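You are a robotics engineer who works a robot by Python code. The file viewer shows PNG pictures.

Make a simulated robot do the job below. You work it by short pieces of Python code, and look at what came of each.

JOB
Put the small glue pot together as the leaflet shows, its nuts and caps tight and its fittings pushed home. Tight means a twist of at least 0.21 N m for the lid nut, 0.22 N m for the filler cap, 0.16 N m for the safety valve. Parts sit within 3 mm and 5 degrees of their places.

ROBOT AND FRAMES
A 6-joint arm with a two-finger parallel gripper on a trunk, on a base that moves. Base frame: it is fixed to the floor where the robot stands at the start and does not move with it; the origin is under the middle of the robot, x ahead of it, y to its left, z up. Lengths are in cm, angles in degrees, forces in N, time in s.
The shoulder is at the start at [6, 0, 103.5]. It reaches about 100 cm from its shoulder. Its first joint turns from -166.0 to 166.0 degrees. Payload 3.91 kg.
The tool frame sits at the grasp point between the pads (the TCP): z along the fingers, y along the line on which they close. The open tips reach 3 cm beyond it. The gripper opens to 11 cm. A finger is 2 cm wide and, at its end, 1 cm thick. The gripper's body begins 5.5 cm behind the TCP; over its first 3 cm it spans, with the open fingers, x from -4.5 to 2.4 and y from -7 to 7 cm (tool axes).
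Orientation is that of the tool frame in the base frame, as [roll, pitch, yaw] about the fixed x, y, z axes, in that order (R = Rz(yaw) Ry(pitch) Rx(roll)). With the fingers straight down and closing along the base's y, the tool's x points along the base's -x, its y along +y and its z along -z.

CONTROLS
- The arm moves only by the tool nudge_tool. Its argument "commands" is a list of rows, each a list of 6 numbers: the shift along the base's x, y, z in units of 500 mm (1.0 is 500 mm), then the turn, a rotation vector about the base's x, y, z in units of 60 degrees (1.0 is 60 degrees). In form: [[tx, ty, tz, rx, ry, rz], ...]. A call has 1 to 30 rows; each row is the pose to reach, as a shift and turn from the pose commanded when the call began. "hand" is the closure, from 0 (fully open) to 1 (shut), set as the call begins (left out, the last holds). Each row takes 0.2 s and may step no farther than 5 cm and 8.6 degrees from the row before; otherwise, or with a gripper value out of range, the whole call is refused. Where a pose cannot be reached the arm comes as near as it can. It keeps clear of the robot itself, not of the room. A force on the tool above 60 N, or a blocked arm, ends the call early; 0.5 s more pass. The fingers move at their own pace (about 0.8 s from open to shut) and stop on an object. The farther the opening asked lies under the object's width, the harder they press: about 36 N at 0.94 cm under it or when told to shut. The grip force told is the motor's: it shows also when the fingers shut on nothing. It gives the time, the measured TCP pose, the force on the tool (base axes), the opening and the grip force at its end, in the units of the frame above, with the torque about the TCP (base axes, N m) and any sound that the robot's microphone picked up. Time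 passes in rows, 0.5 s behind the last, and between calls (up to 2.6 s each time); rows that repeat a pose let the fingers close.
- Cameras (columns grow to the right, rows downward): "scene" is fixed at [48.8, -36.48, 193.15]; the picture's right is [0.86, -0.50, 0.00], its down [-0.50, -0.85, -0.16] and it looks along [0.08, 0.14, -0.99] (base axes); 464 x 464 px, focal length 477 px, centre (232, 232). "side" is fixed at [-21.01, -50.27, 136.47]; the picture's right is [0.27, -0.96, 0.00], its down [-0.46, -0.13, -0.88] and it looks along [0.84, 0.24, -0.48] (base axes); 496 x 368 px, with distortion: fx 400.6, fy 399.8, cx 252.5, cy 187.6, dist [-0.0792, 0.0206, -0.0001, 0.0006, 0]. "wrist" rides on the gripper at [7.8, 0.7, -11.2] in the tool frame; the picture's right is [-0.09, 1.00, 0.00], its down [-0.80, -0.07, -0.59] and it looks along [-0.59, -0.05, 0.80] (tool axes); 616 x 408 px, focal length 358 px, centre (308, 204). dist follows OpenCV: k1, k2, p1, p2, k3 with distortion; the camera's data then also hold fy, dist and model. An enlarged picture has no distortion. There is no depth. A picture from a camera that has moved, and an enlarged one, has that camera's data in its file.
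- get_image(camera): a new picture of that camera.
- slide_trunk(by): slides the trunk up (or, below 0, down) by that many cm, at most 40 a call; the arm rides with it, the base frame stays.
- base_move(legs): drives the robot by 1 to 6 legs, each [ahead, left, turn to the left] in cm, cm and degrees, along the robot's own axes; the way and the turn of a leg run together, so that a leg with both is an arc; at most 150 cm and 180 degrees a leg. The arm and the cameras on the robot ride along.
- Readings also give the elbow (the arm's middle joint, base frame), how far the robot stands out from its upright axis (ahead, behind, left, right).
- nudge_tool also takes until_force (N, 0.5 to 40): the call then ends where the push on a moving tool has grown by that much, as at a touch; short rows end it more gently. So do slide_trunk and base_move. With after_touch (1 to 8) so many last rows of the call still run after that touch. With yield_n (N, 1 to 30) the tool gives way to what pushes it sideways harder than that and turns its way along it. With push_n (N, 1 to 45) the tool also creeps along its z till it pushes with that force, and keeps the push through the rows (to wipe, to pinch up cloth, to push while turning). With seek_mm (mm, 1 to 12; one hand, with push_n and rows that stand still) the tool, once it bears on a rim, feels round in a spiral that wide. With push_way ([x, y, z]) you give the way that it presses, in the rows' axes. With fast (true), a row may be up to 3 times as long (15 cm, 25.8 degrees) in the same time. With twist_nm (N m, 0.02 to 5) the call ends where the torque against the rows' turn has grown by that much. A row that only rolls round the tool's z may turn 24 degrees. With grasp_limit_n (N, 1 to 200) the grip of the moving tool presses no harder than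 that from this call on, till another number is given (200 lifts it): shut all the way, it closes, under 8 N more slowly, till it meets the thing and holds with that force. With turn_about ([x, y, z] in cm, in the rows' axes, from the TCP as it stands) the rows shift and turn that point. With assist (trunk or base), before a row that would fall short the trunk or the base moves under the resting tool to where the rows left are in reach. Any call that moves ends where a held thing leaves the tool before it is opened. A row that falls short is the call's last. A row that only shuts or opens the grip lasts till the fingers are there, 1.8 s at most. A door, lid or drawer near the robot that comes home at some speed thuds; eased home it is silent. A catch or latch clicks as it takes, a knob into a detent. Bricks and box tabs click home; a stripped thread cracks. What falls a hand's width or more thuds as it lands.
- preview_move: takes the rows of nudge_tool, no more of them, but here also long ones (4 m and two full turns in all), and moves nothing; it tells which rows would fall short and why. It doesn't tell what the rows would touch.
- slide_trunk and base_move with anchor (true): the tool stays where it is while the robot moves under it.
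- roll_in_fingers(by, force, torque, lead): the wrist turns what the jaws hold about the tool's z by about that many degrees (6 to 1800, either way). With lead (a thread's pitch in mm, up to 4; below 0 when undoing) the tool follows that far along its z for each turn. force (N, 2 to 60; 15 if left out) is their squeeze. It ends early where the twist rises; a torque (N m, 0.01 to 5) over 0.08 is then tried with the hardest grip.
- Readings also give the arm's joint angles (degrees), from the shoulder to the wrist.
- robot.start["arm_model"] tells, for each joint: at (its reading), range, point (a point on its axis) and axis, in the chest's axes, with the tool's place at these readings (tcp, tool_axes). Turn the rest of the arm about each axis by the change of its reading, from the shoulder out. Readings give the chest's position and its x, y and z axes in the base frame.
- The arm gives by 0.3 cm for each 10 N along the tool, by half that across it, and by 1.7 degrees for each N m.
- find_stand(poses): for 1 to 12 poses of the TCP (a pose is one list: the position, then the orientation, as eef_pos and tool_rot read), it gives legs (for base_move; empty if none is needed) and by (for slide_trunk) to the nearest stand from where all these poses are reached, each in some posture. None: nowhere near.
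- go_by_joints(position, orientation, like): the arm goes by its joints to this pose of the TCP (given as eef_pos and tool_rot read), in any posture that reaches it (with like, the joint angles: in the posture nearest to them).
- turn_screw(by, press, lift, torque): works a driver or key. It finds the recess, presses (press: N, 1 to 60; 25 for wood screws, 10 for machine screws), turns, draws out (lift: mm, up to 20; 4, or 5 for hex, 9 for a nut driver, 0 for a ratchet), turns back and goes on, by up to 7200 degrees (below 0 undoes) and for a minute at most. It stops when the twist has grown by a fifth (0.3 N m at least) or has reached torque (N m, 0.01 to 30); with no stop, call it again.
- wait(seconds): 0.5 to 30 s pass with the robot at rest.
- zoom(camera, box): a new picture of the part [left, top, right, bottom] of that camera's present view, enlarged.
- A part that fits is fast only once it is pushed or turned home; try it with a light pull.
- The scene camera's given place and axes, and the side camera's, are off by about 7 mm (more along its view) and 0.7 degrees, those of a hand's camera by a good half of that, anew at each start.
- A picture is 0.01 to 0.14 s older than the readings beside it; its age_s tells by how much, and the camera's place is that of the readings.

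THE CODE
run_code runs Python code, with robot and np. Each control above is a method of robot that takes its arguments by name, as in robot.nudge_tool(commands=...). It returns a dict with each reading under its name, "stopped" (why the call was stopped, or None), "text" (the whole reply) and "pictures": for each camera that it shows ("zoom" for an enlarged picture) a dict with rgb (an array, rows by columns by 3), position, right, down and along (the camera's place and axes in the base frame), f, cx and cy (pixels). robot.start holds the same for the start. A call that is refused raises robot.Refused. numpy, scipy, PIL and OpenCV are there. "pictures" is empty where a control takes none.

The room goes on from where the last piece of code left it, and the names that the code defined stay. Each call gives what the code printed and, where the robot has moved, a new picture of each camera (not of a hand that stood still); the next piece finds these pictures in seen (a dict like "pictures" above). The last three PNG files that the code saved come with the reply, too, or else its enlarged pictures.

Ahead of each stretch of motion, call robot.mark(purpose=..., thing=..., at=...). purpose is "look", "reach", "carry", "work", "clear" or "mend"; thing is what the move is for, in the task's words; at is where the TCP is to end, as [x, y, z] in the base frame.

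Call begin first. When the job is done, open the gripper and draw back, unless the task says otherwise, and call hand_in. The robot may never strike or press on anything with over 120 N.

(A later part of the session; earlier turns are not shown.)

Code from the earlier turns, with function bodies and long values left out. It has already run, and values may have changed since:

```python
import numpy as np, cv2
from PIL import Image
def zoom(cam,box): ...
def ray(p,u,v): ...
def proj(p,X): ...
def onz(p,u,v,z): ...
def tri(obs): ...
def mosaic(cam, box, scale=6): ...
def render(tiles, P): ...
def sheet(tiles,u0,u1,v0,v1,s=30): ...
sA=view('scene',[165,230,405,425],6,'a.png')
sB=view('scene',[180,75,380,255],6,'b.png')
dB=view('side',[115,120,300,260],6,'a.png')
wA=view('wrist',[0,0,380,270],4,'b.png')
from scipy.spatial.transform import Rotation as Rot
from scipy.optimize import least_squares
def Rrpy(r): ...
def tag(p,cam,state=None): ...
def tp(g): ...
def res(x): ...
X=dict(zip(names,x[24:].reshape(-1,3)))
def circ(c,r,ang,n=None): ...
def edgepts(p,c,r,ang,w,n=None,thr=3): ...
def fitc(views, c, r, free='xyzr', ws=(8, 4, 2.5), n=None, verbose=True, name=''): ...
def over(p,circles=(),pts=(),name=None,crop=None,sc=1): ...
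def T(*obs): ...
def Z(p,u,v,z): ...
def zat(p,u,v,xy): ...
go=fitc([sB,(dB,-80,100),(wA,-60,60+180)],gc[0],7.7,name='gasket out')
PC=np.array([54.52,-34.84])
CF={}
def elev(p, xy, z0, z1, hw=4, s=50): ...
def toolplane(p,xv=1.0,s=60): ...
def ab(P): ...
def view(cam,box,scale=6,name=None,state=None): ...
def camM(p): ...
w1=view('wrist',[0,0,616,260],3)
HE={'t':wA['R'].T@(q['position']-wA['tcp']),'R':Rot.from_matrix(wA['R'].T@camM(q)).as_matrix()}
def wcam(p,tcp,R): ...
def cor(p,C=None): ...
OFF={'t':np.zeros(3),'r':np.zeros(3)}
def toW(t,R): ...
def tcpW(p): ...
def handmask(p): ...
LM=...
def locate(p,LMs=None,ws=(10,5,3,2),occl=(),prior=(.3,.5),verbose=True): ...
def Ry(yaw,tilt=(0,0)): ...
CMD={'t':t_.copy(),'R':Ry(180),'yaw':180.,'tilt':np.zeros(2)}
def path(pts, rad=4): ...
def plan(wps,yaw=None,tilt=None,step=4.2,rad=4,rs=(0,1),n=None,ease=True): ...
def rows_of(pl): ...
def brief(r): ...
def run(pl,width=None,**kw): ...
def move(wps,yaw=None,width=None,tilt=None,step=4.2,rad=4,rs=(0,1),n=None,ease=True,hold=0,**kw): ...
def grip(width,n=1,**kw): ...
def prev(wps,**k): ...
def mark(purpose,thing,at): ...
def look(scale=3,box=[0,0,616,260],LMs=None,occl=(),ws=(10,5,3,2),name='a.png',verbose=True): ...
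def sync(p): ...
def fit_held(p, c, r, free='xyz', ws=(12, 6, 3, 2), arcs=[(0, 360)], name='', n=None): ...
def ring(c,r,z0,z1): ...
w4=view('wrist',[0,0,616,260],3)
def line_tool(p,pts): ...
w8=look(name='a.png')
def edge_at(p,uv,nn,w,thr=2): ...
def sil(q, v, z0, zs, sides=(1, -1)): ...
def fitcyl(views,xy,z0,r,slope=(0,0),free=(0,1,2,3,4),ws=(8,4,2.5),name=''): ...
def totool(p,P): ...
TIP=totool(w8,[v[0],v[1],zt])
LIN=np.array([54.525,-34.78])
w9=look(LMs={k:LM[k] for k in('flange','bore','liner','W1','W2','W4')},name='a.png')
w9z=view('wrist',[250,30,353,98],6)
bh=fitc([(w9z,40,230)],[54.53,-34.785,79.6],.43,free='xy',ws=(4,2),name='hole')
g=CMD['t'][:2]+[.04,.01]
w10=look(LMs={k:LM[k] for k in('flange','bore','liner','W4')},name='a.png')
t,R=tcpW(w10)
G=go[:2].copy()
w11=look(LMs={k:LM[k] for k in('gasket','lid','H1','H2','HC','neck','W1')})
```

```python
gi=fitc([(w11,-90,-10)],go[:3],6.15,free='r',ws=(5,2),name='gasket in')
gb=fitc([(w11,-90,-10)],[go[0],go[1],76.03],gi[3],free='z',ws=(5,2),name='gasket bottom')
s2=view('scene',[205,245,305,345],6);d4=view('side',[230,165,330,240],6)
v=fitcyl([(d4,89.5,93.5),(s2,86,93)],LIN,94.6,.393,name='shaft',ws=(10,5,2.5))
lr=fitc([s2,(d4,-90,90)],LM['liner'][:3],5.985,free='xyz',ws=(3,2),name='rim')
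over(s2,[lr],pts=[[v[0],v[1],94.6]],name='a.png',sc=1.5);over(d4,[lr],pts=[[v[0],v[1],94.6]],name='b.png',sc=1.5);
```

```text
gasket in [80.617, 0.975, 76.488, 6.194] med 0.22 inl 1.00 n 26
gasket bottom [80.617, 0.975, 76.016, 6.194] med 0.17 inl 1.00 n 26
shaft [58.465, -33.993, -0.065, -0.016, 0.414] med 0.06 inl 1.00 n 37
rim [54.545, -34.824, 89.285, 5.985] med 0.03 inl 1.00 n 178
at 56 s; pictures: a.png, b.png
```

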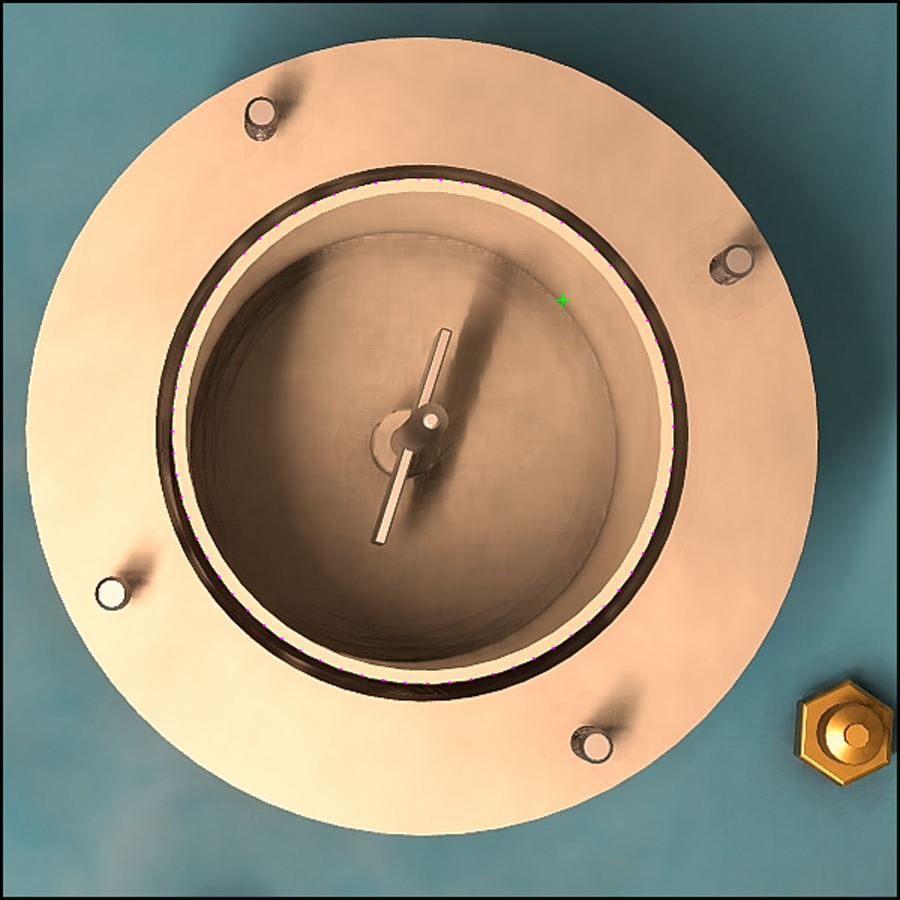

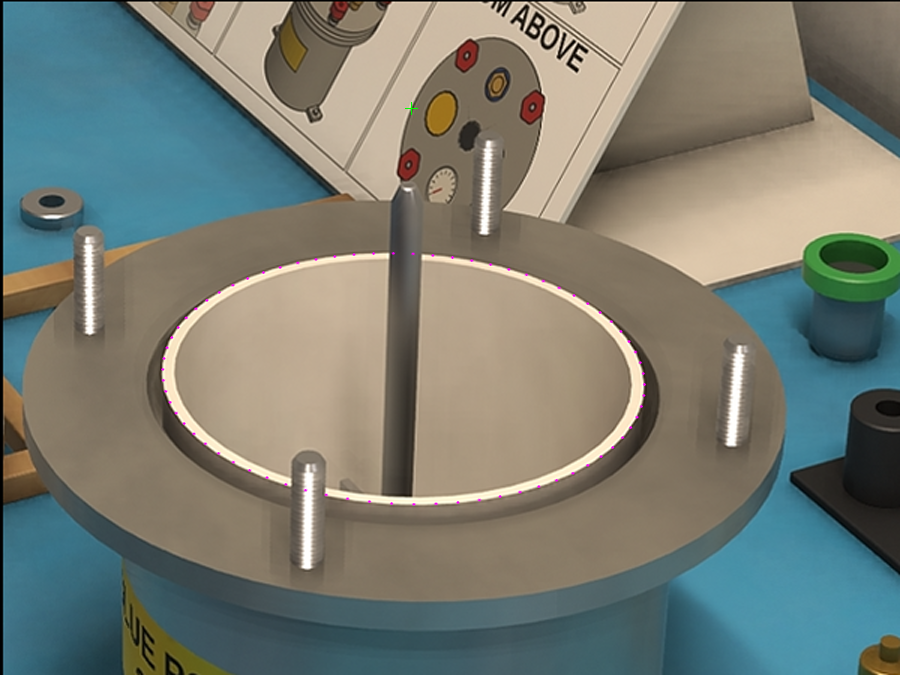

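```python
STOP=T((s2,430/1.5,420/1.5),(d4,407/1.5,186/1.5));print(STOP)
sync(w11);LIN=np.array([54.545,-34.824]);LM['liner']=np.r_[LIN,89.29,5.985]
move([[G[0],G[1],79.17]],n=5,until_force=5)
grip(11,grasp_limit_n=20)
w12=view('wrist',[0,0,616,260],3)
v,q=fit_held(w12,[0,0,2.68],7.566,arcs=[(-70,70),(150,210)],name='gasket')
v2,_=fit_held(w12,v[:3],6.194,arcs=[(-65,65)],name='gasket in',ws=(4,2))
over(q,[v,v2],name='a.png');
```

```text
(array([ 54.48, -34.76,  94.56]), [np.float64(0.01048253775113592), np.float64(0.010482537751139156)])
| time=57.7 pos=[80.57, 1.18, 78.92] rot=[-179.8, -0.3, 131.8] force=[-1.0, -0.1, 0.3] moment=[0.02, -0.04, 0.02] width=9.01 force=0.1 joint angles=[-12.3, 60.9, 0.0, 74.5, 0.4, 44.8, 60.3]  
  > joints allow a turn about the tool's z of: [110.0, -230.0]
| time=62.8 pos=[80.59, 1.16, 78.92] rot=[179.7, 0.1, 131.7] force=[1.0, 1.0, 1.8] moment=[0.02, -0.03, 0.03] width=10.42 force=0.1 joint angles=[-12.4, 60.8, 0.0, 74.8, 0.0, 44.1, 60.6]  
  > mean force: [1.06, 1.11, 1.8]
  > joints allow a turn about the tool's z of: [110.0, -230.0]
gasket [-0.055, -0.002, 2.672, 7.566] med 0.24 inl 0.96 n 23
gasket in [-0.11, -0.012, 2.749, 6.194] med 0.09 inl 1.00 n 6
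at 63 s; pictures: scene, wrist, side, a.png
```

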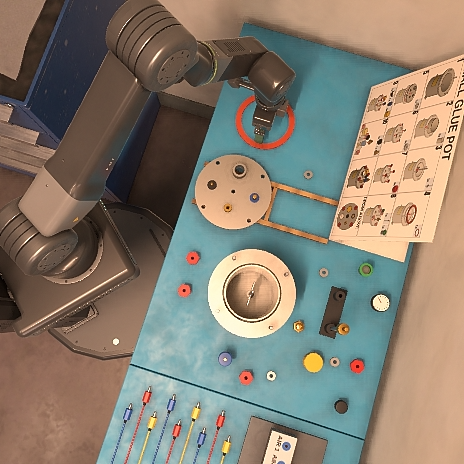

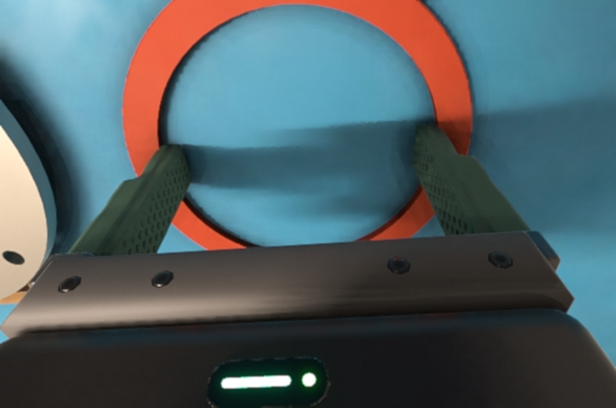

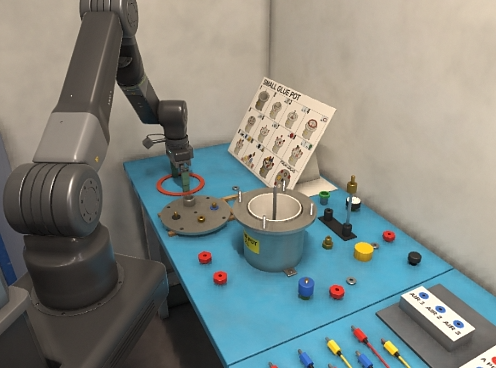

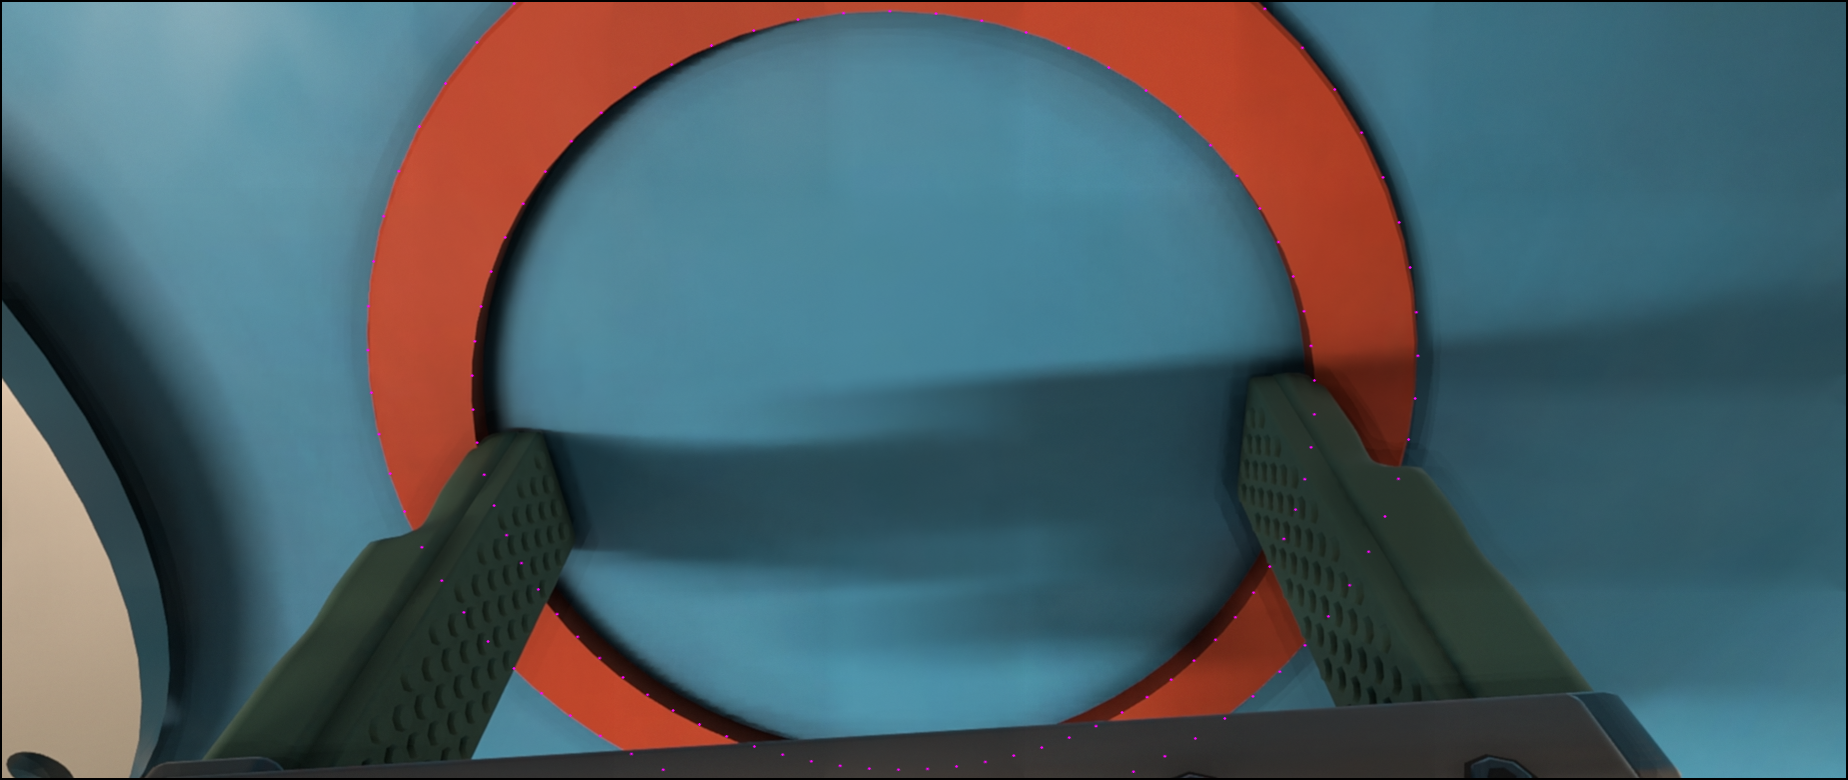

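```python
mark('carry','gasket',[PC[0],PC[1],92.3])
move([[G[0],G[1],83.0]],step=1.5)
w13=view('wrist',[0,0,616,260],3)
def fit_ring(p,c,rs,arcs,ws=(10,5,2.5),n0=(0,0)):
    # concentric circles in the tool frame with free tilt
    q=dict(p);q['pose']=(HE['t'],HE['R']);m=handmask(p);x=np.r_[c,n0].astype(float)
    for w in ws:
        E=[]
        for (r,dz),arc in zip(rs,arcs):
            for a0,a1 in arc:
                e,nn,a=edgepts(q,x[:3]+[0,0,dz],r,np.radians(np.arange(a0,a1,2.)),w,[x[3],x[4],1])
                ok=m[e[:,1].astype(int),e[:,0].astype(int)]==0;E.append((r,dz,e[ok],nn[ok],a[ok]))
        qq=cor(q)
        s=least_squares(lambda x:np.concatenate([((proj(qq,circ(x[:3]+[0,0,dz],r,a,[x[3],x[4],1]))-e)*nn).sum(1) for r,dz,e,nn,a in E]),x,loss='cauchy',f_scale=max(.6,w/4));x=s.x
    print('centre',np.round(x[:3],3),'tilt deg',np.degrees(x[3:]),'med %.2f n %d'%(np.median(np.abs(s.fun)),len(s.fun)))
    return x,q
xg,q=fit_ring(w13,[0,0,2.7],[(7.566,0),(6.194,0)],[[(0,360)],[(-60,60)]])
d5=view('side',[140,140,230,210],6,'b.png')
over(q,[np.r_[xg[:3],7.566],np.r_[xg[:3],6.194]],name='a.png',sc=.6);
```

```text
| time=64.1 pos=[80.57, 1.22, 82.83] rot=[179.8, 0.1, 131.7] force=[-0.3, -1.0, 0.5] moment=[-0.02, 0.0, 0.0] width=10.42 force=0.0 joint angles=[-12.5, 56.8, 0.0, 75.2, -0.1, 47.8, 60.8]  
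  > joints allow a turn about the tool's z of: [110.0, -230.0]
centre [-0.1   0.01  2.68] tilt deg [ 0.63 -0.39] med 0.34 n 103
at 64 s; pictures: scene, wrist, side, b.png, a.png
```

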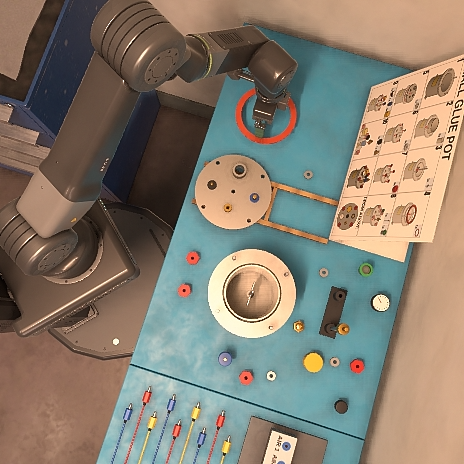

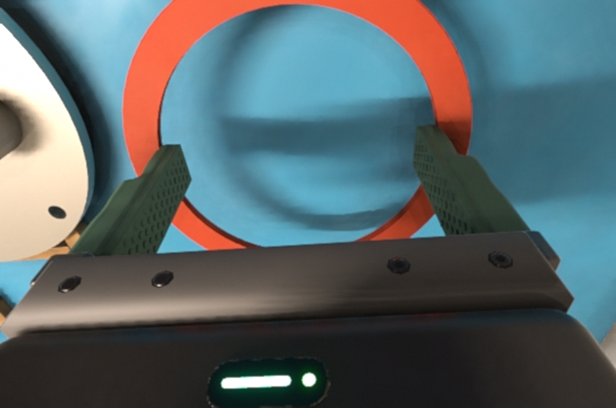

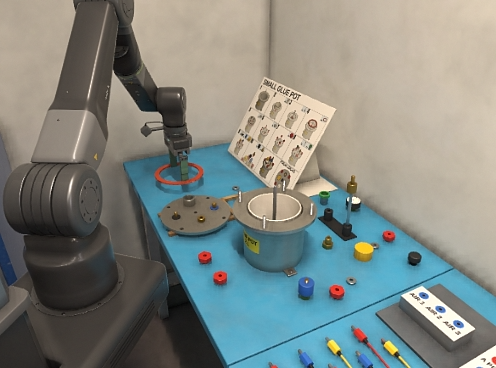

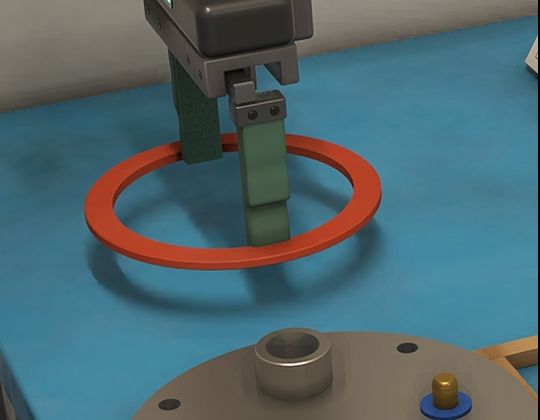

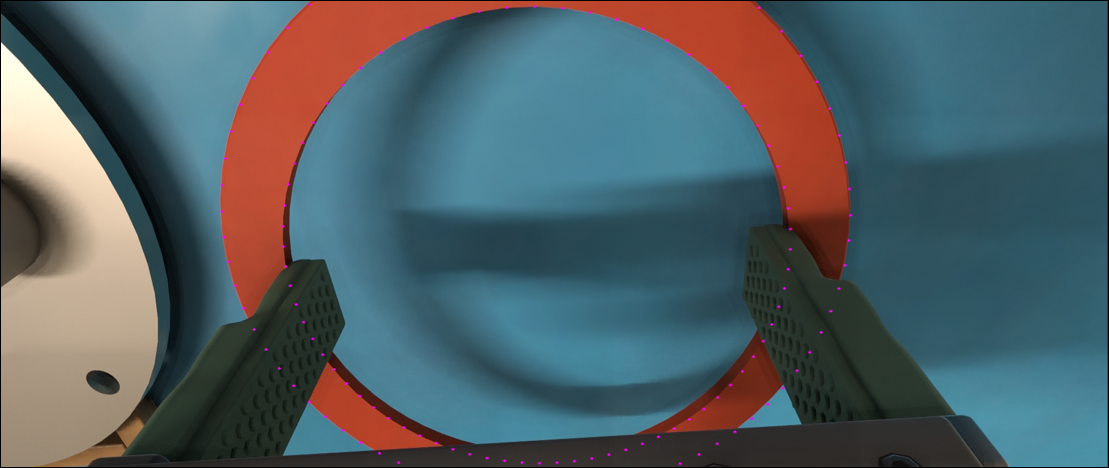

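```python
LM.pop('gasket')
move([[G[0]-2,G[1]-3,101],[PC[0],PC[1],101],[PC[0]-.07,PC[1]+.07,95.5]],rad=7,step=3.6)
w14=look(LMs={k:LM[k] for k in('bore','liner','flange','W4','W1')},name=None,ws=(8,4,2))
xg,q=fit_ring(w14,xg[:3],[(7.566,0),(6.194,0)],[[(0,360)],[(-60,60)]],n0=xg[3:])
t,R=tcpW(w14);print('gasket W',t+R@xg[:3],'normal',R@np.r_[xg[3:],1])
over(w14,[LM[k] for k in('bore','liner','flange','W4')],name='a.png',sc=.7);
```

```text
| time=68.9 pos=[54.28, -34.71, 95.2] rot=[179.8, 0.1, 131.7] force=[-0.3, 0.6, -0.2] moment=[-0.02, 0.0, -0.02] width=10.43 force=0.1 joint angles=[35.4, 31.2, 0.0, 99.0, 0.1, 49.6, 12.8]  
  > joints allow a turn about the tool's z of: [160.0, -180.0]
bore:0.2(97) liner:0.2(122) flange:0.2(36)
tcpW [ 54.53 -34.55  95.34] W-read [0.25 0.16 0.14] rot [0.07 0.07 0.05]
W-cmd [ 0.08  0.22 -0.16] rot [ 0.13 -0.14 -0.25]
centre [-0.11  0.01  2.68] tilt deg [ 0.59 -0.45] med 0.37 n 106
gasket W [ 54.62 -34.61  92.66] normal [-0.01  0.   -1.  ]
at 69 s; pictures: scene, wrist, side, a.png
```

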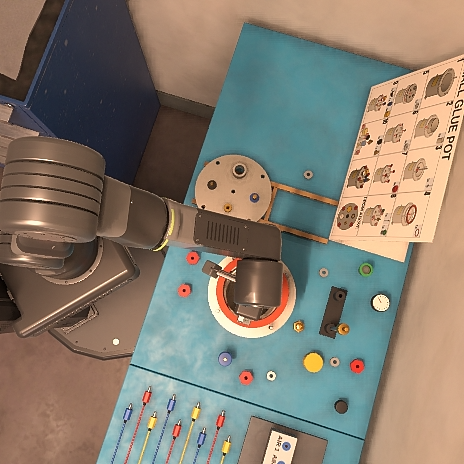

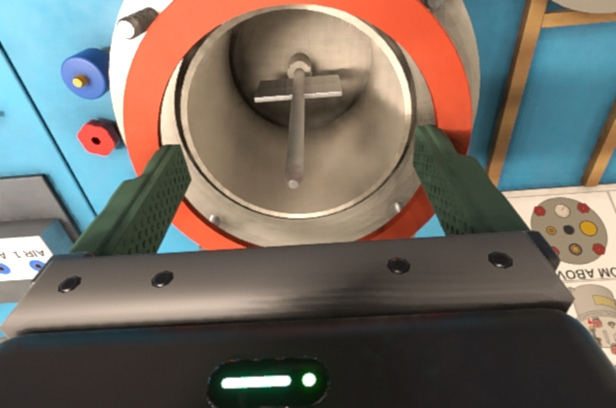

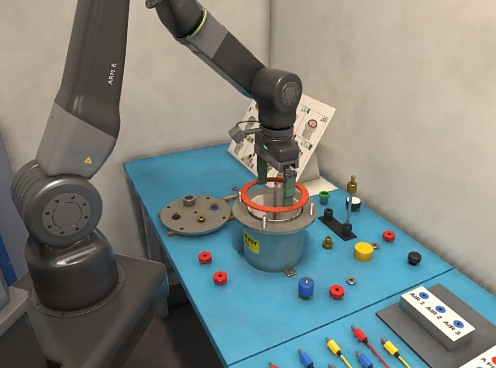

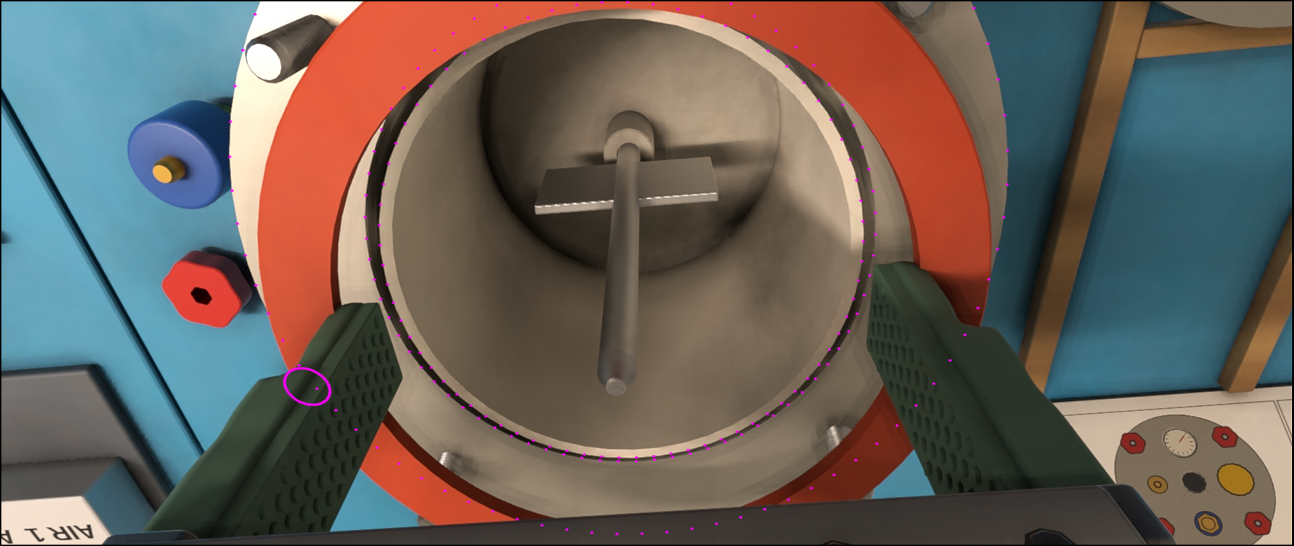

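```python
sync(w14)
g=CMD['t'][:2]+[-.08,-.20]
move([[g[0],g[1],95.1],[g[0],g[1],92.1]],n=10,rad=.15,ease=False,until_force=2.5)
w15=look(LMs={'linerin':np.r_[LIN,89.29,5.68],'flange':LM['flange']},name=None,ws=(8,4,2))
xg,q=fit_ring(w15,xg[:3],[(7.566,0),(6.194,0)],[[(0,360)],[(-60,60)]],n0=xg[3:])
t,R=tcpW(w15);print('gasket W',t+R@xg[:3],'normal',R@np.r_[xg[3:],1])
over(w15,[np.r_[LIN,89.29,5.68],LM['flange']],name='a.png',sc=.7);
d6=view('side',[230,165,330,240],6,'b.png')
```

```text
| time=71.6 pos=[54.2, -35.02, 92.39] rot=[179.8, 0.1, 131.7] force=[-0.7, 0.9, -0.4] moment=[0.02, 0.04, 0.02] width=10.43 force=0.1 joint angles=[35.7, 34.6, 0.0, 100.1, 0.1, 45.2, 12.4] STOP: stopped in row 10: the force on the tool changed by as much as was asked; the commanded pose now lies on the row's line, as far along as the tool got
  > joints allow a turn about the tool's z of: [160.0, -180.0]
  > stopped in row 10: the force on the tool changed by as much as was asked; the commanded pose now lies on the row's line, as far along as the tool got
linerin:0.2(94) flange:0.3(36)
tcpW [ 54.41 -34.82  92.45] W-read [0.21 0.2  0.06] rot [0.05 0.07 0.04]
W-cmd [ 0.11  0.1  -0.04] rot [ 0.11 -0.14 -0.26]
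centre [-0.12 -0.    2.69] tilt deg [ 0.55 -0.28] med 0.43 n 106
gasket W [ 54.49 -34.9   89.76] normal [-0.01  0.01 -1.  ]
at 72 s; pictures: scene, wrist, side, a.png, b.png
```

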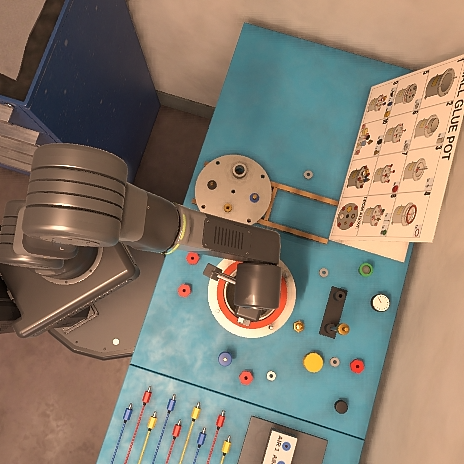

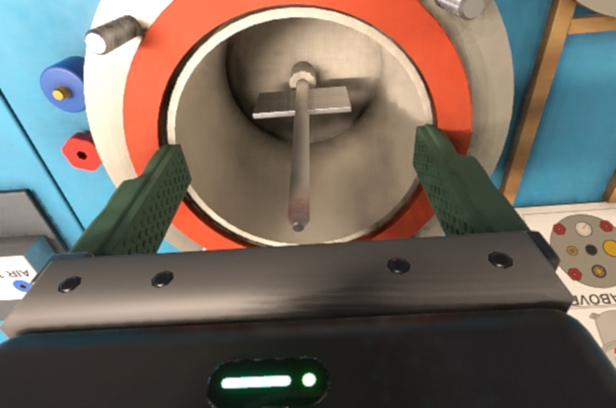

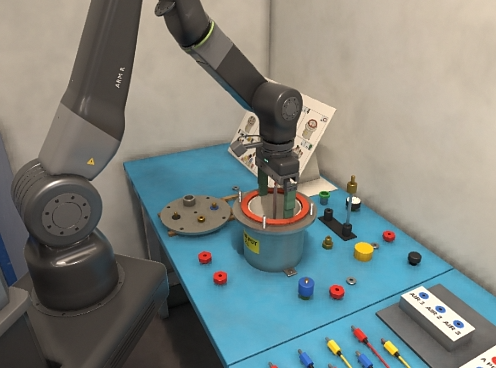

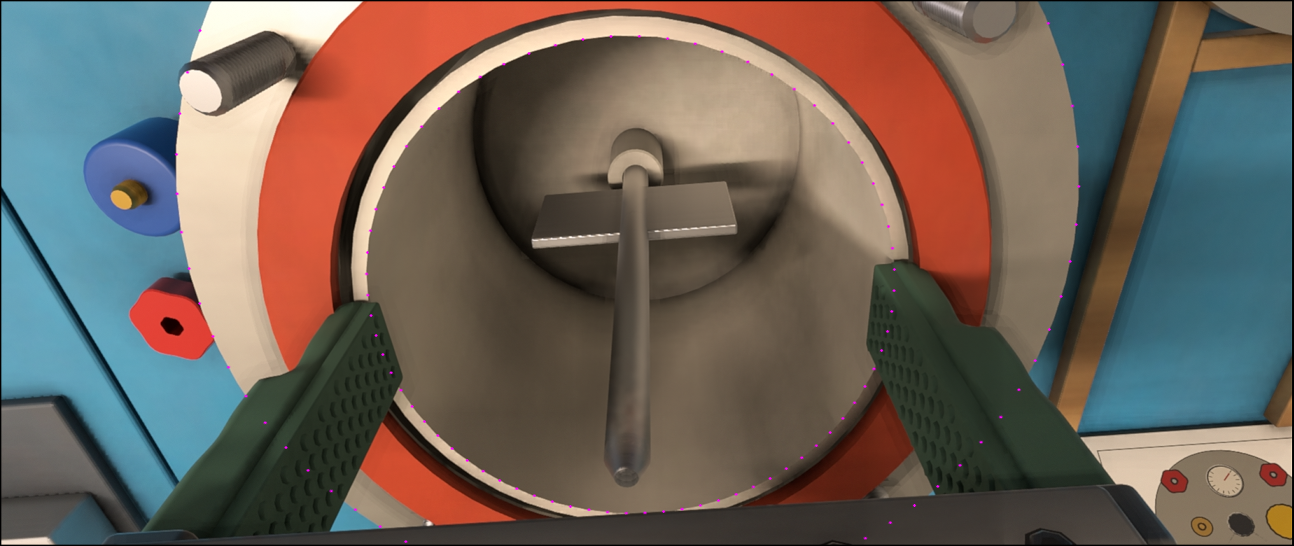

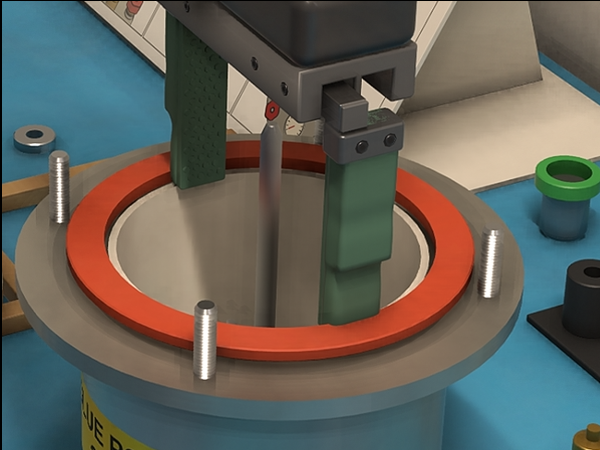

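```python
sync(w15)
mark('clear','gasket',[54.45,-34.8,99])
grip(9.2,grasp_limit_n=200)
NK=CF['neck'][:2].copy()
mark('reach','lid',[NK[0],NK[1],80.95])
move([[54.45,-34.8,102],[NK[0],NK[1],96],[NK[0],NK[1],84]],rad=5,width=5.0)
w16=look(LMs={k:LM[k] for k in('lid','H1','H2','H3','H4','HC','neck','gland','W1')})
s3=view('scene',[205,245,305,345],6);d7=view('side',[230,165,330,240],6)
gk=fitc([s3,(d7,-80,80)],[PC[0],PC[1],89.5],7.58,free='xyz',ws=(5,2),name='gasket on pot')
over(d7,[gk],name='b.png');over(s3,[gk],name='c.png');
```

```text
| time=72.6 pos=[54.25, -35.04, 92.38] rot=[179.9, -0.2, 131.8] force=[0.5, -0.3, 1.4] moment=[-0.04, 0.02, 0.02] width=9.22 force=0.1 joint angles=[35.7, 34.7, 0.0, 99.9, 0.1, 45.4, 12.4]  
  > mean force: [-0.27, 0.02, 0.21]
  > joints allow a turn about the tool's z of: [160.0, -180.0]
| time=76.6 pos=[67.76, -7.67, 83.82] rot=[180.0, -0.3, 131.8] force=[0.0, -0.6, -0.6] moment=[-0.03, 0.01, -0.01] width=4.98 force=0.0 joint angles=[-4.6, 46.1, 0.0, 99.4, 0.3, 34.6, 52.6]  
  > joints allow a turn about the tool's z of: [120.0, -220.0]
lid:0.2(67) H1:0.2(8) H2:0.2(24) H3:0.8(24) H4:0.2(24) HC:0.1(24) neck:0.4(26) gland:0.3(10)
tcpW [67.93 -7.64 84.  ] W-read [0.17 0.03 0.18] rot [ 0.21 -0.04  0.03]
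W-cmd [ 0.12 -0.04 -0.  ] rot [ 0.43  0.16 -0.17]
gasket on pot [54.543, -34.861, 89.444, 7.58] med 0.16 inl 0.99 n 153
at 77 s; pictures: scene, wrist, side, a.png, b.png, c.png
```

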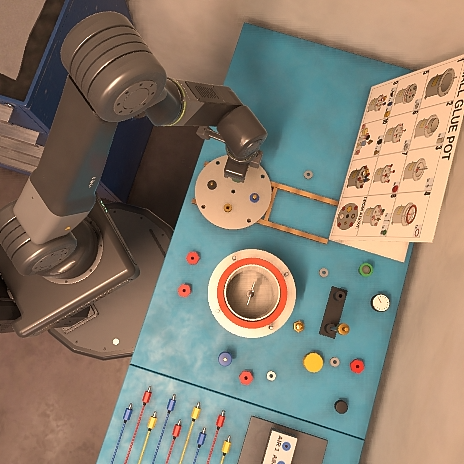

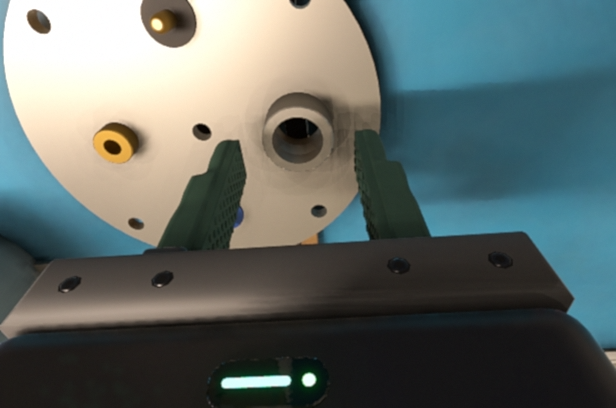

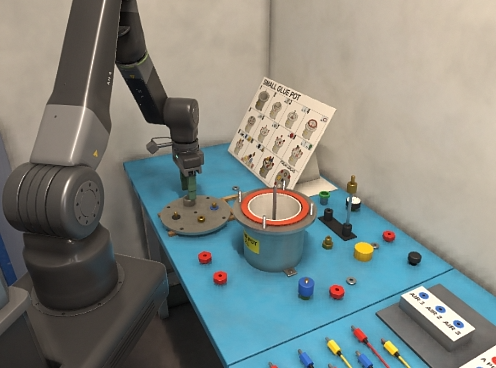

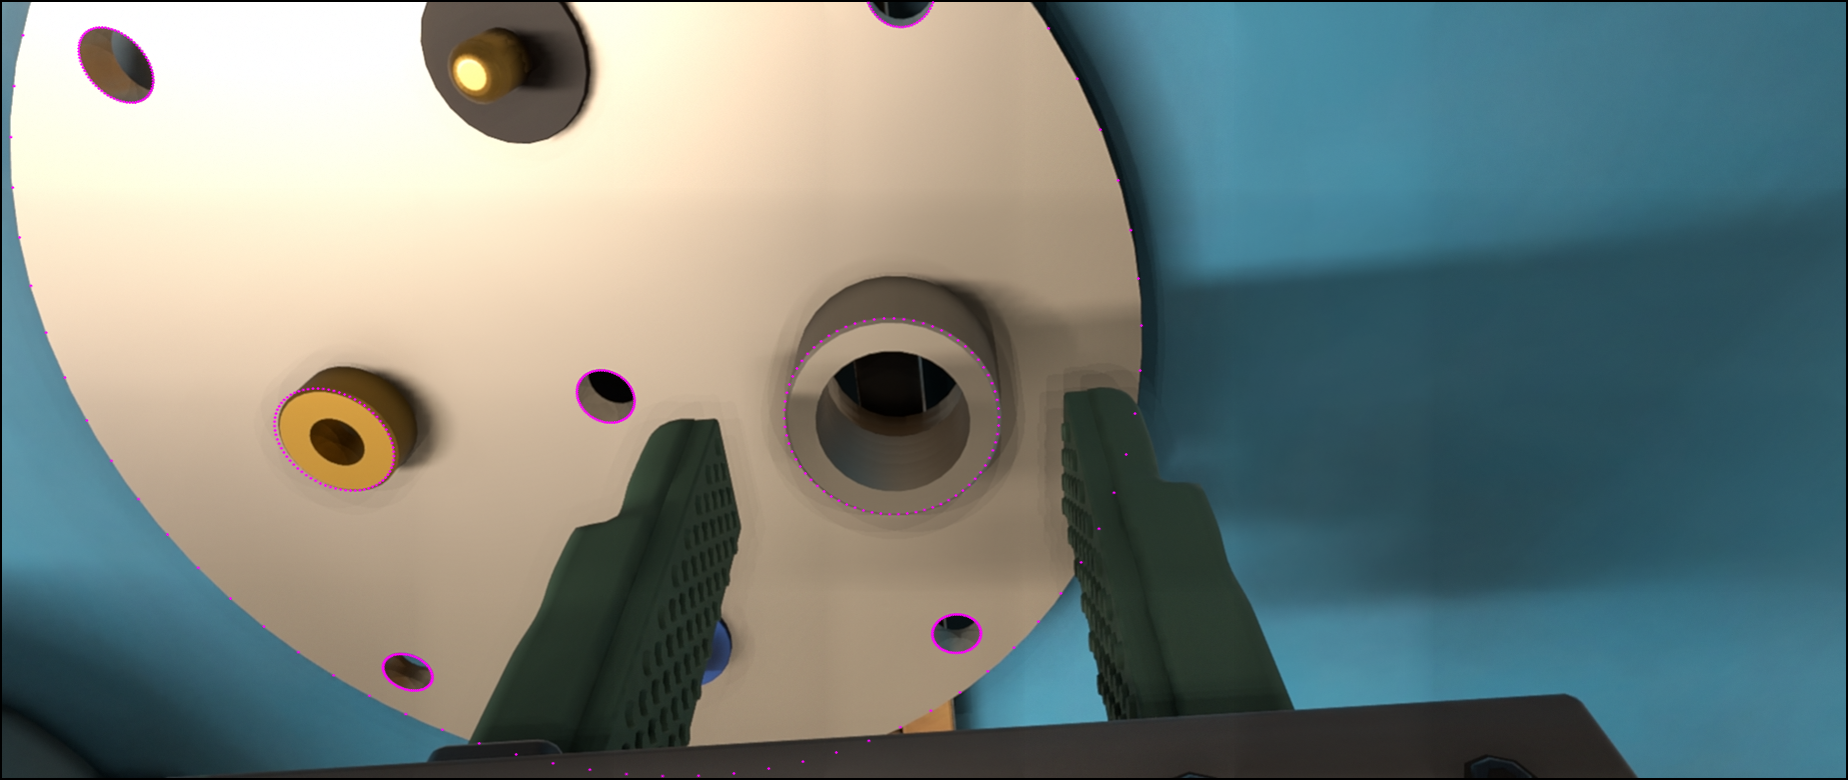

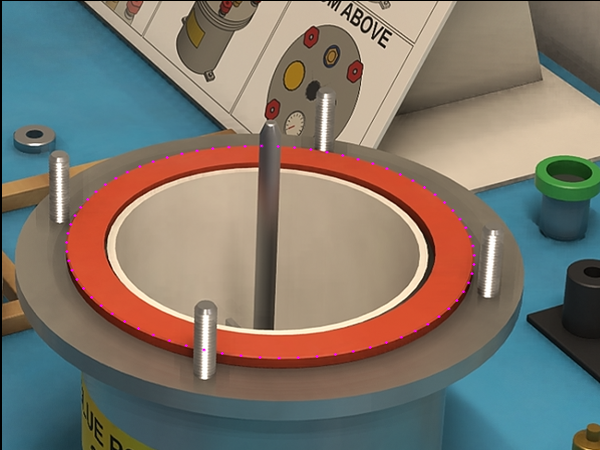

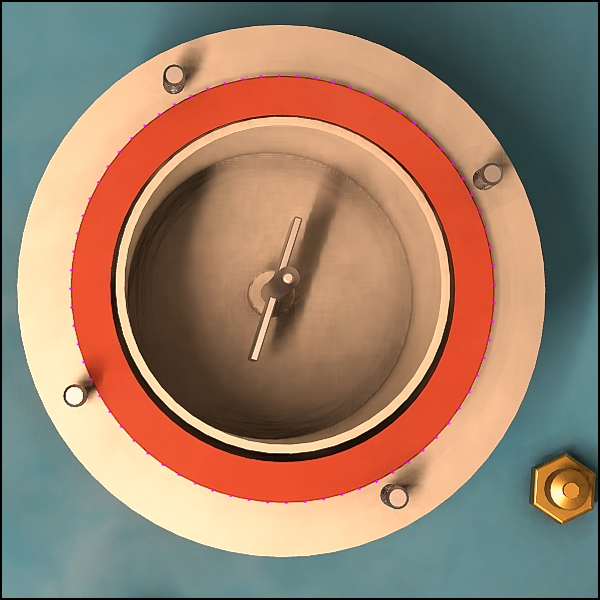

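```python
LC=np.array([64.0,-11.089])
nk=fitc([w16],[67.81,-7.6,79.82],1.24,free='xyr',ws=(5,2),name='neck in')
gl=fitc([w16],[60.65,-14.09,78.82],.445,free='xyr',ws=(6,2),name='gland in')
dk=fitc([w16,sB,wA],[60.28,-7.03,77.97],1.2,ws=(6,3,2),name='black disc')
db=fitc([sB,wA,dB,w1],[67.65,-15.18,77.97],1.2,ws=(4,2),name='blue disc')
print('nipK top',T((w16,469,73),(sB,190,652),(wA,1035,588)),'nipB top',T((w1,664,240),(sB,449,731),(wA,865,766),(w4,1549,355)))
th=fitc([(w16,-100,-20)],[LC[0],LC[1],77.0],.505,free='z',ws=(10,3),name='hole bottom')
for n,v in(('neck',nk),('gland',gl),('dk',dk),('db',db))+tuple((k,CF[k]) for k in('H1','H2','H3','H4')):
    d=v[:2]-LC;print(n,np.round(np.linalg.norm(d),3),np.round(np.degrees(np.arctan2(d[1],d[0])),2))
for k,(u,v_) in dict(sA=(403,53),).items():pass
print([ (k,np.round(np.linalg.norm(X[k][:2]-PC),3),np.round(np.degrees(np.arctan2(*(X[k][:2]-PC)[::-1])),2)) for k in('sA','sB','sC','sD')])
for k in('sA','sB','sC','sD'):
    CF[k]=fitc([w8,w9,w10,w14,w15,s2,s3,sA],X[k],.295,free='xyz',ws=(3,2),name=k);d=CF[k][:2]-PC;print(np.linalg.norm(d),np.degrees(np.arctan2(d[1],d[0])))
Image.fromarray(np.hstack([elev(dB,X[n],76,81.5,2.5,80) for n in('nipK','nipB','gland')])).save('a.png')
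```

```text
neck in [67.841, -7.613, 79.82, 1.237] med 0.23 inl 1.00 n 120
gland in [60.671, -14.088, 78.82, 0.447] med 0.01 inl 1.00 n 120
black disc [60.306, -7.019, 77.928, 1.214] med 0.30 inl 0.90 n 317
blue disc [67.673, -15.155, 77.907, 1.21] med 0.30 inl 0.95 n 387
nipK top (array([60.26, -7.02, 79.4 ]), [np.float64(0.0038989766772665993), np.float64(0.03492219143404611), np.float64(0.03689482555175092)]) nipB top (array([ 67.65, -15.16,  79.32]), [np.float64(0.027781395222163774), np.float64(0.061617007538072935), np.float64(0.0511097691577654), np.float64(0.05787778239386726)])
hole bottom [64.0, -11.089, 77.0, 0.505] med 0.01 inl 0.96 n 26
neck 5.18 42.14
gland 4.481 -137.99
dk 5.496 132.22
db 5.479 -47.91
H1 8.284 87.14
H2 8.285 -2.86
H3 8.277 -92.85
H4 8.284 177.1
[('sA', np.float64(8.272), np.float64(87.34)), ('sB', np.float64(8.259), np.float64(-3.02)), ('sC', np.float64(8.267), np.float64(-92.82)), ('sD', np.float64(8.289), np.float64(176.96))]
sA [54.935, -26.558, 91.741, 0.295] med 0.04 inl 1.00 n 413
8.29243137002747 87.13218569642035
sB [62.816, -35.25, 91.657, 0.295] med 0.10 inl 0.97 n 405
8.305995724740447 -2.830149581548197
sC [54.113, -43.124, 91.641, 0.295] med 0.01 inl 0.97 n 413
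8.293774193245216 -92.81310589389513
sD [46.236, -34.423, 91.694, 0.295] med 0.18 inl 0.97 n 431
8.294172238294857 177.1164706679383
at 77 s; pictures: a.png
```

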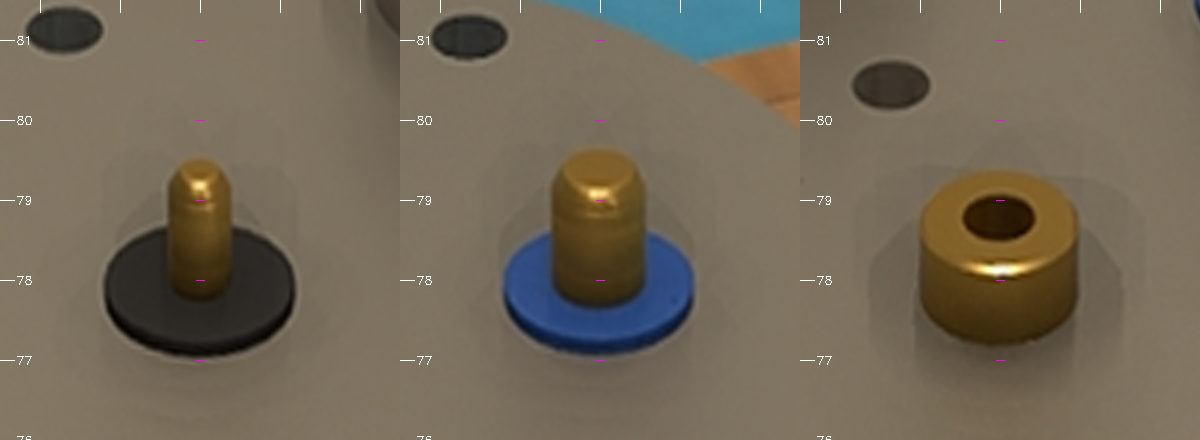

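```python
sync(w16);NK=nk[:2].copy();LM['gasket']=gk
move([[NK[0]+.02,NK[1],80.97]],n=5,until_force=5)
grip(0)
mark('carry','lid',[PC[0]+NK[0]-LC[0],PC[1]+NK[1]-LC[1],93.4])
move([[NK[0]+.02,NK[1],84.5]],step=1.2,hold=2)
# lid model, in its own frame (z up, origin at top face centre, axes as base)
def pol(r,a,z): return [r*np.cos(np.radians(a)),r*np.sin(np.radians(a)),z]
LID={'rim':[0,0,-.03,9.479],'HC':[0,0,0,.505],'neckin':pol(5.18,42.14,2.0)+[1.237],'glandin':pol(4.485,-137.86,1.0)+[.447],'dk':pol(5.49,132.14,.11)+[1.212],'db':pol(5.49,-47.86,.11)+[1.212]}
for i,a in enumerate((87.14,-2.86,-92.86,177.14)):LID['H%d'%(i+1)]=pol(8.285,a,0)+[.505]
def fit_body(views,model,t,R,ws=(10,5,3,2),keys=None,prior=(1,3),verbose=True):
    t=np.array(t,float);x=np.zeros(6);pose=lambda x:(t+x[:3],Rot.from_rotvec(np.radians(x[3:])).as_matrix()@R)
    ms=[handmask(p) if p['cam']=='wrist' else None for p in views]
    for w in ws:
        tt,RR=pose(x);E=[]
        for p,m in zip(views,ms):
            q=cor(p);Ps=[];es=[];ns=[]
            for k,v in model.items():
                if keys and k not in keys: continue
                a=np.linspace(0,2*np.pi,int(np.clip(v[3]*20,30,150)),endpoint=False);P=circ(v[:3],v[3],a);P2=circ(v[:3],v[3],a+1e-3)
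                if ((P@RR.T+tt-q['position'])@q['along']).min()<3: continue
                uv=proj(q,P@RR.T+tt);d=proj(q,P2@RR.T+tt)-uv;d/=np.linalg.norm(d,axis=1)[:,None];nn=np.c_[d[:,1],-d[:,0]]
                e,ok=edge_at(p,uv,nn,w if m is not None else max(2,w/2),3)
                if m is not None: ok[ok]=m[e[ok,1].astype(int),e[ok,0].astype(int)]==0
                Ps.append(P[ok]);es.append(e[ok]);ns.append(nn[ok])
            E.append((q,np.vstack(Ps),np.vstack(es),np.vstack(ns)))
        def f(x):
            tt,RR=pose(x);return np.concatenate([((proj(q,P@RR.T+tt)-e)*nn).sum(1) for q,P,e,nn in E]+[x[:3]/prior[0],x[3:]/prior[1]])
        s=least_squares(f,x,loss='cauchy',f_scale=max(.6,w/4));x=s.x
    tt,RR=pose(x)
    if verbose:print('body',np.round(tt,3),'rot',Rot.from_matrix(RR).as_rotvec(degrees=True),'med %.2f inl %.2f n %d'%(np.median(np.abs(s.fun)),np.mean(np.abs(s.fun)<1),len(s.fun)))
    return tt,RR
def over_body(p,model,t,R,name,sc=1):
    q=cor(p);im=cv2.resize(p['rgb'],None,fx=sc,fy=sc,interpolation=cv2.INTER_AREA if sc<1 else cv2.INTER_CUBIC)
    for v in model.values():
        for a in proj(q,circ(v[:3],v[3],np.linspace(0,2*np.pi,int(np.clip(v[3]*12,20,100)),endpoint=False))@R.T+t)*sc:
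            if np.abs(a).max()<1e4: cv2.circle(im,(int((a[0]-.5)*16),int((a[1]-.5)*16)),14,(255,0,255),-1,cv2.LINE_AA,4)
    Image.fromarray(im).save(name)
OFF['t']=np.array([.13,.15,.12])
w17=view('wrist',[0,0,616,260],3)
lt,lR=fit_body([w17],LID,[LC[0],LC[1],77.82+3.53],np.eye(3),ws=(25,12,6,3,2))
over_body(w17,LID,lt,lR,'a.png',.7)
```

```text
| time=78.4 pos=[67.82, -7.67, 80.87] rot=[180.0, -0.3, 131.8] force=[0.7, -0.5, -0.5] moment=[-0.02, -0.03, 0.0] width=4.98 force=0.0 joint angles=[-4.7, 49.9, 0.0, 99.4, 0.3, 30.7, 52.6]  
  > joints allow a turn about the tool's z of: [120.0, -220.0]
| time=79.3 pos=[67.8, -7.68, 80.82] rot=[180.0, -0.2, 131.8] force=[-0.4, -0.5, 0.1] moment=[0.17, -0.21, 0.02] width=3.48 force=36.5 joint angles=[-4.7, 50.0, 0.0, 99.4, 0.4, 30.8, 52.5]  
  > mean force: [-0.39, -0.08, 0.11]
  > joints allow a turn about the tool's z of: [120.0, -220.0]
| time=81.0 pos=[67.67, -7.63, 84.38] rot=[179.9, -0.1, 132.0] force=[-0.4, 0.1, -5.6] moment=[0.21, -0.23, 0.01] width=3.48 force=36.3 joint angles=[-4.8, 45.2, 0.0, 99.7, 0.2, 35.0, 52.6]  
  > mean force: [0.0, 0.01, -5.88]
  > joints allow a turn about the tool's z of: [120.0, -220.0]
body [ 63.99 -10.99  81.3 ] rot [-0.42 -0.4   0.15] med 0.21 inl 0.96 n 169
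at 81 s; pictures: scene, wrist, side, a.png
```

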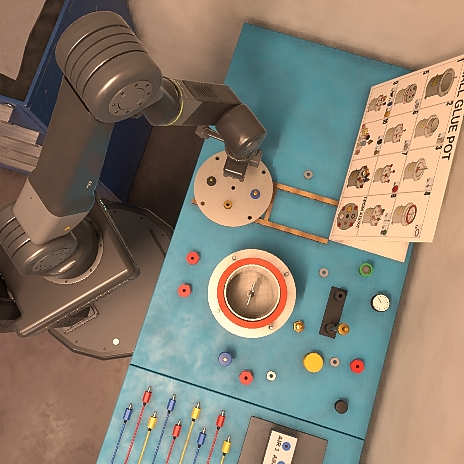

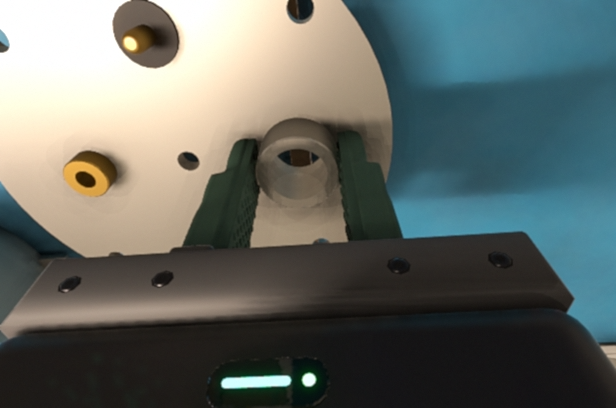

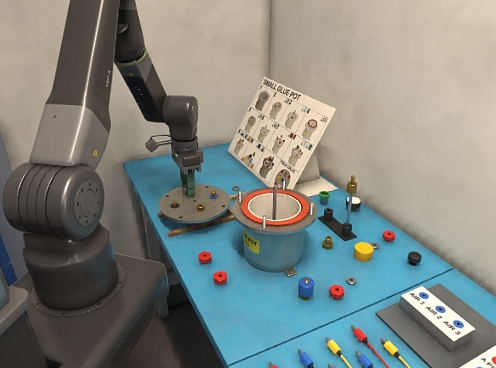

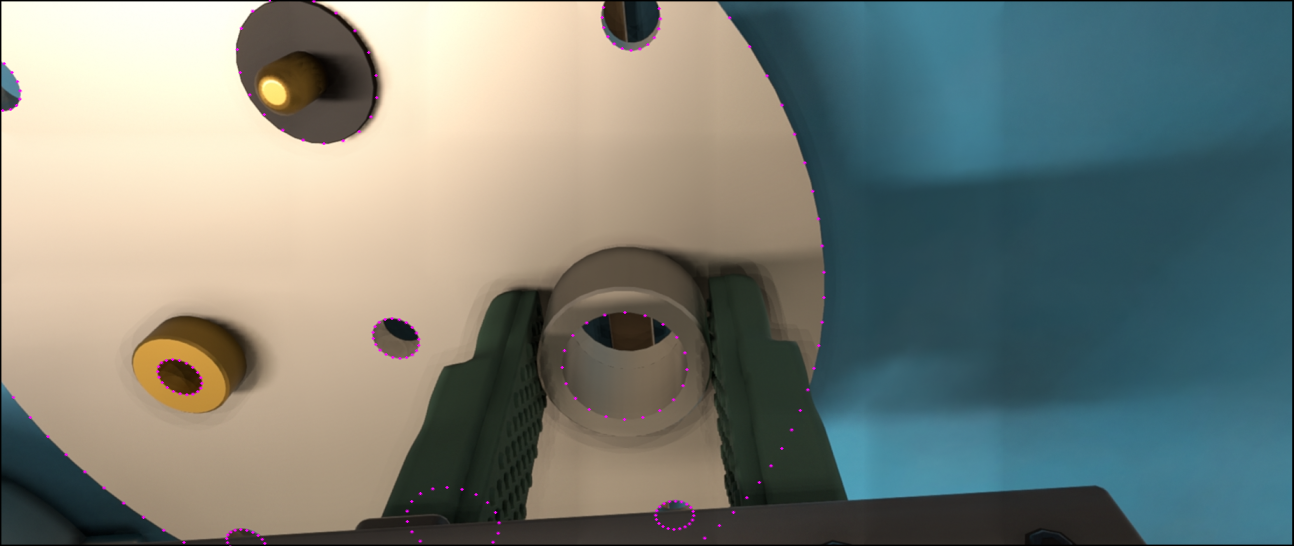

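```python
t,R=tcpW(w17);LIDt=(R.T@(lt-t),R.T@lR);print(LIDt[0])
off=CMD['R']@LIDt[0];print(off)
g=np.r_[54.5,-34.8,96.0]-off;print(g)
move([[NK[0],NK[1]-1,101.5],[g[0],g[1],101.5],g],rad=6,step=3,hold=1)
w18=view('wrist',[0,0,616,260],3);s4=view('scene',[200,240,310,350],6);d8=view('side',[225,135,330,235],6)
t,R=tcpW(w18);lt,lR=t+R@LIDt[0],R@LIDt[1]
lt,lR=fit_body([s4,d8],LID,lt,lR,ws=(16,10,5,3))
over_body(s4,LID,lt,lR,'a.png',1.4);over_body(d8,LID,lt,lR,'b.png',1.4);over(w18,[LM[k] for k in('flange','W1','W2','W4','strain','gauge')],name='c.png',sc=.7);
```

```text
[-0.07 -5.19  3.19]
[-3.81 -3.52 -3.19]
[ 58.31 -31.28  99.19]
| time=85.3 pos=[58.03, -31.34, 99.06] rot=[179.8, -0.1, 132.0] force=[-0.4, -0.2, -6.7] moment=[0.23, -0.24, -0.01] width=3.48 force=36.3 joint angles=[29.0, 28.0, 0.0, 95.8, 0.2, 56.2, 18.9]  
  > joints allow a turn about the tool's z of: [150.0, -190.0]
body [ 54.4  -34.72  95.96] rot [-0.1  -0.44  0.22] med 0.26 inl 0.99 n 674
at 85 s; pictures: scene, wrist, side, a.png, b.png, c.png
```

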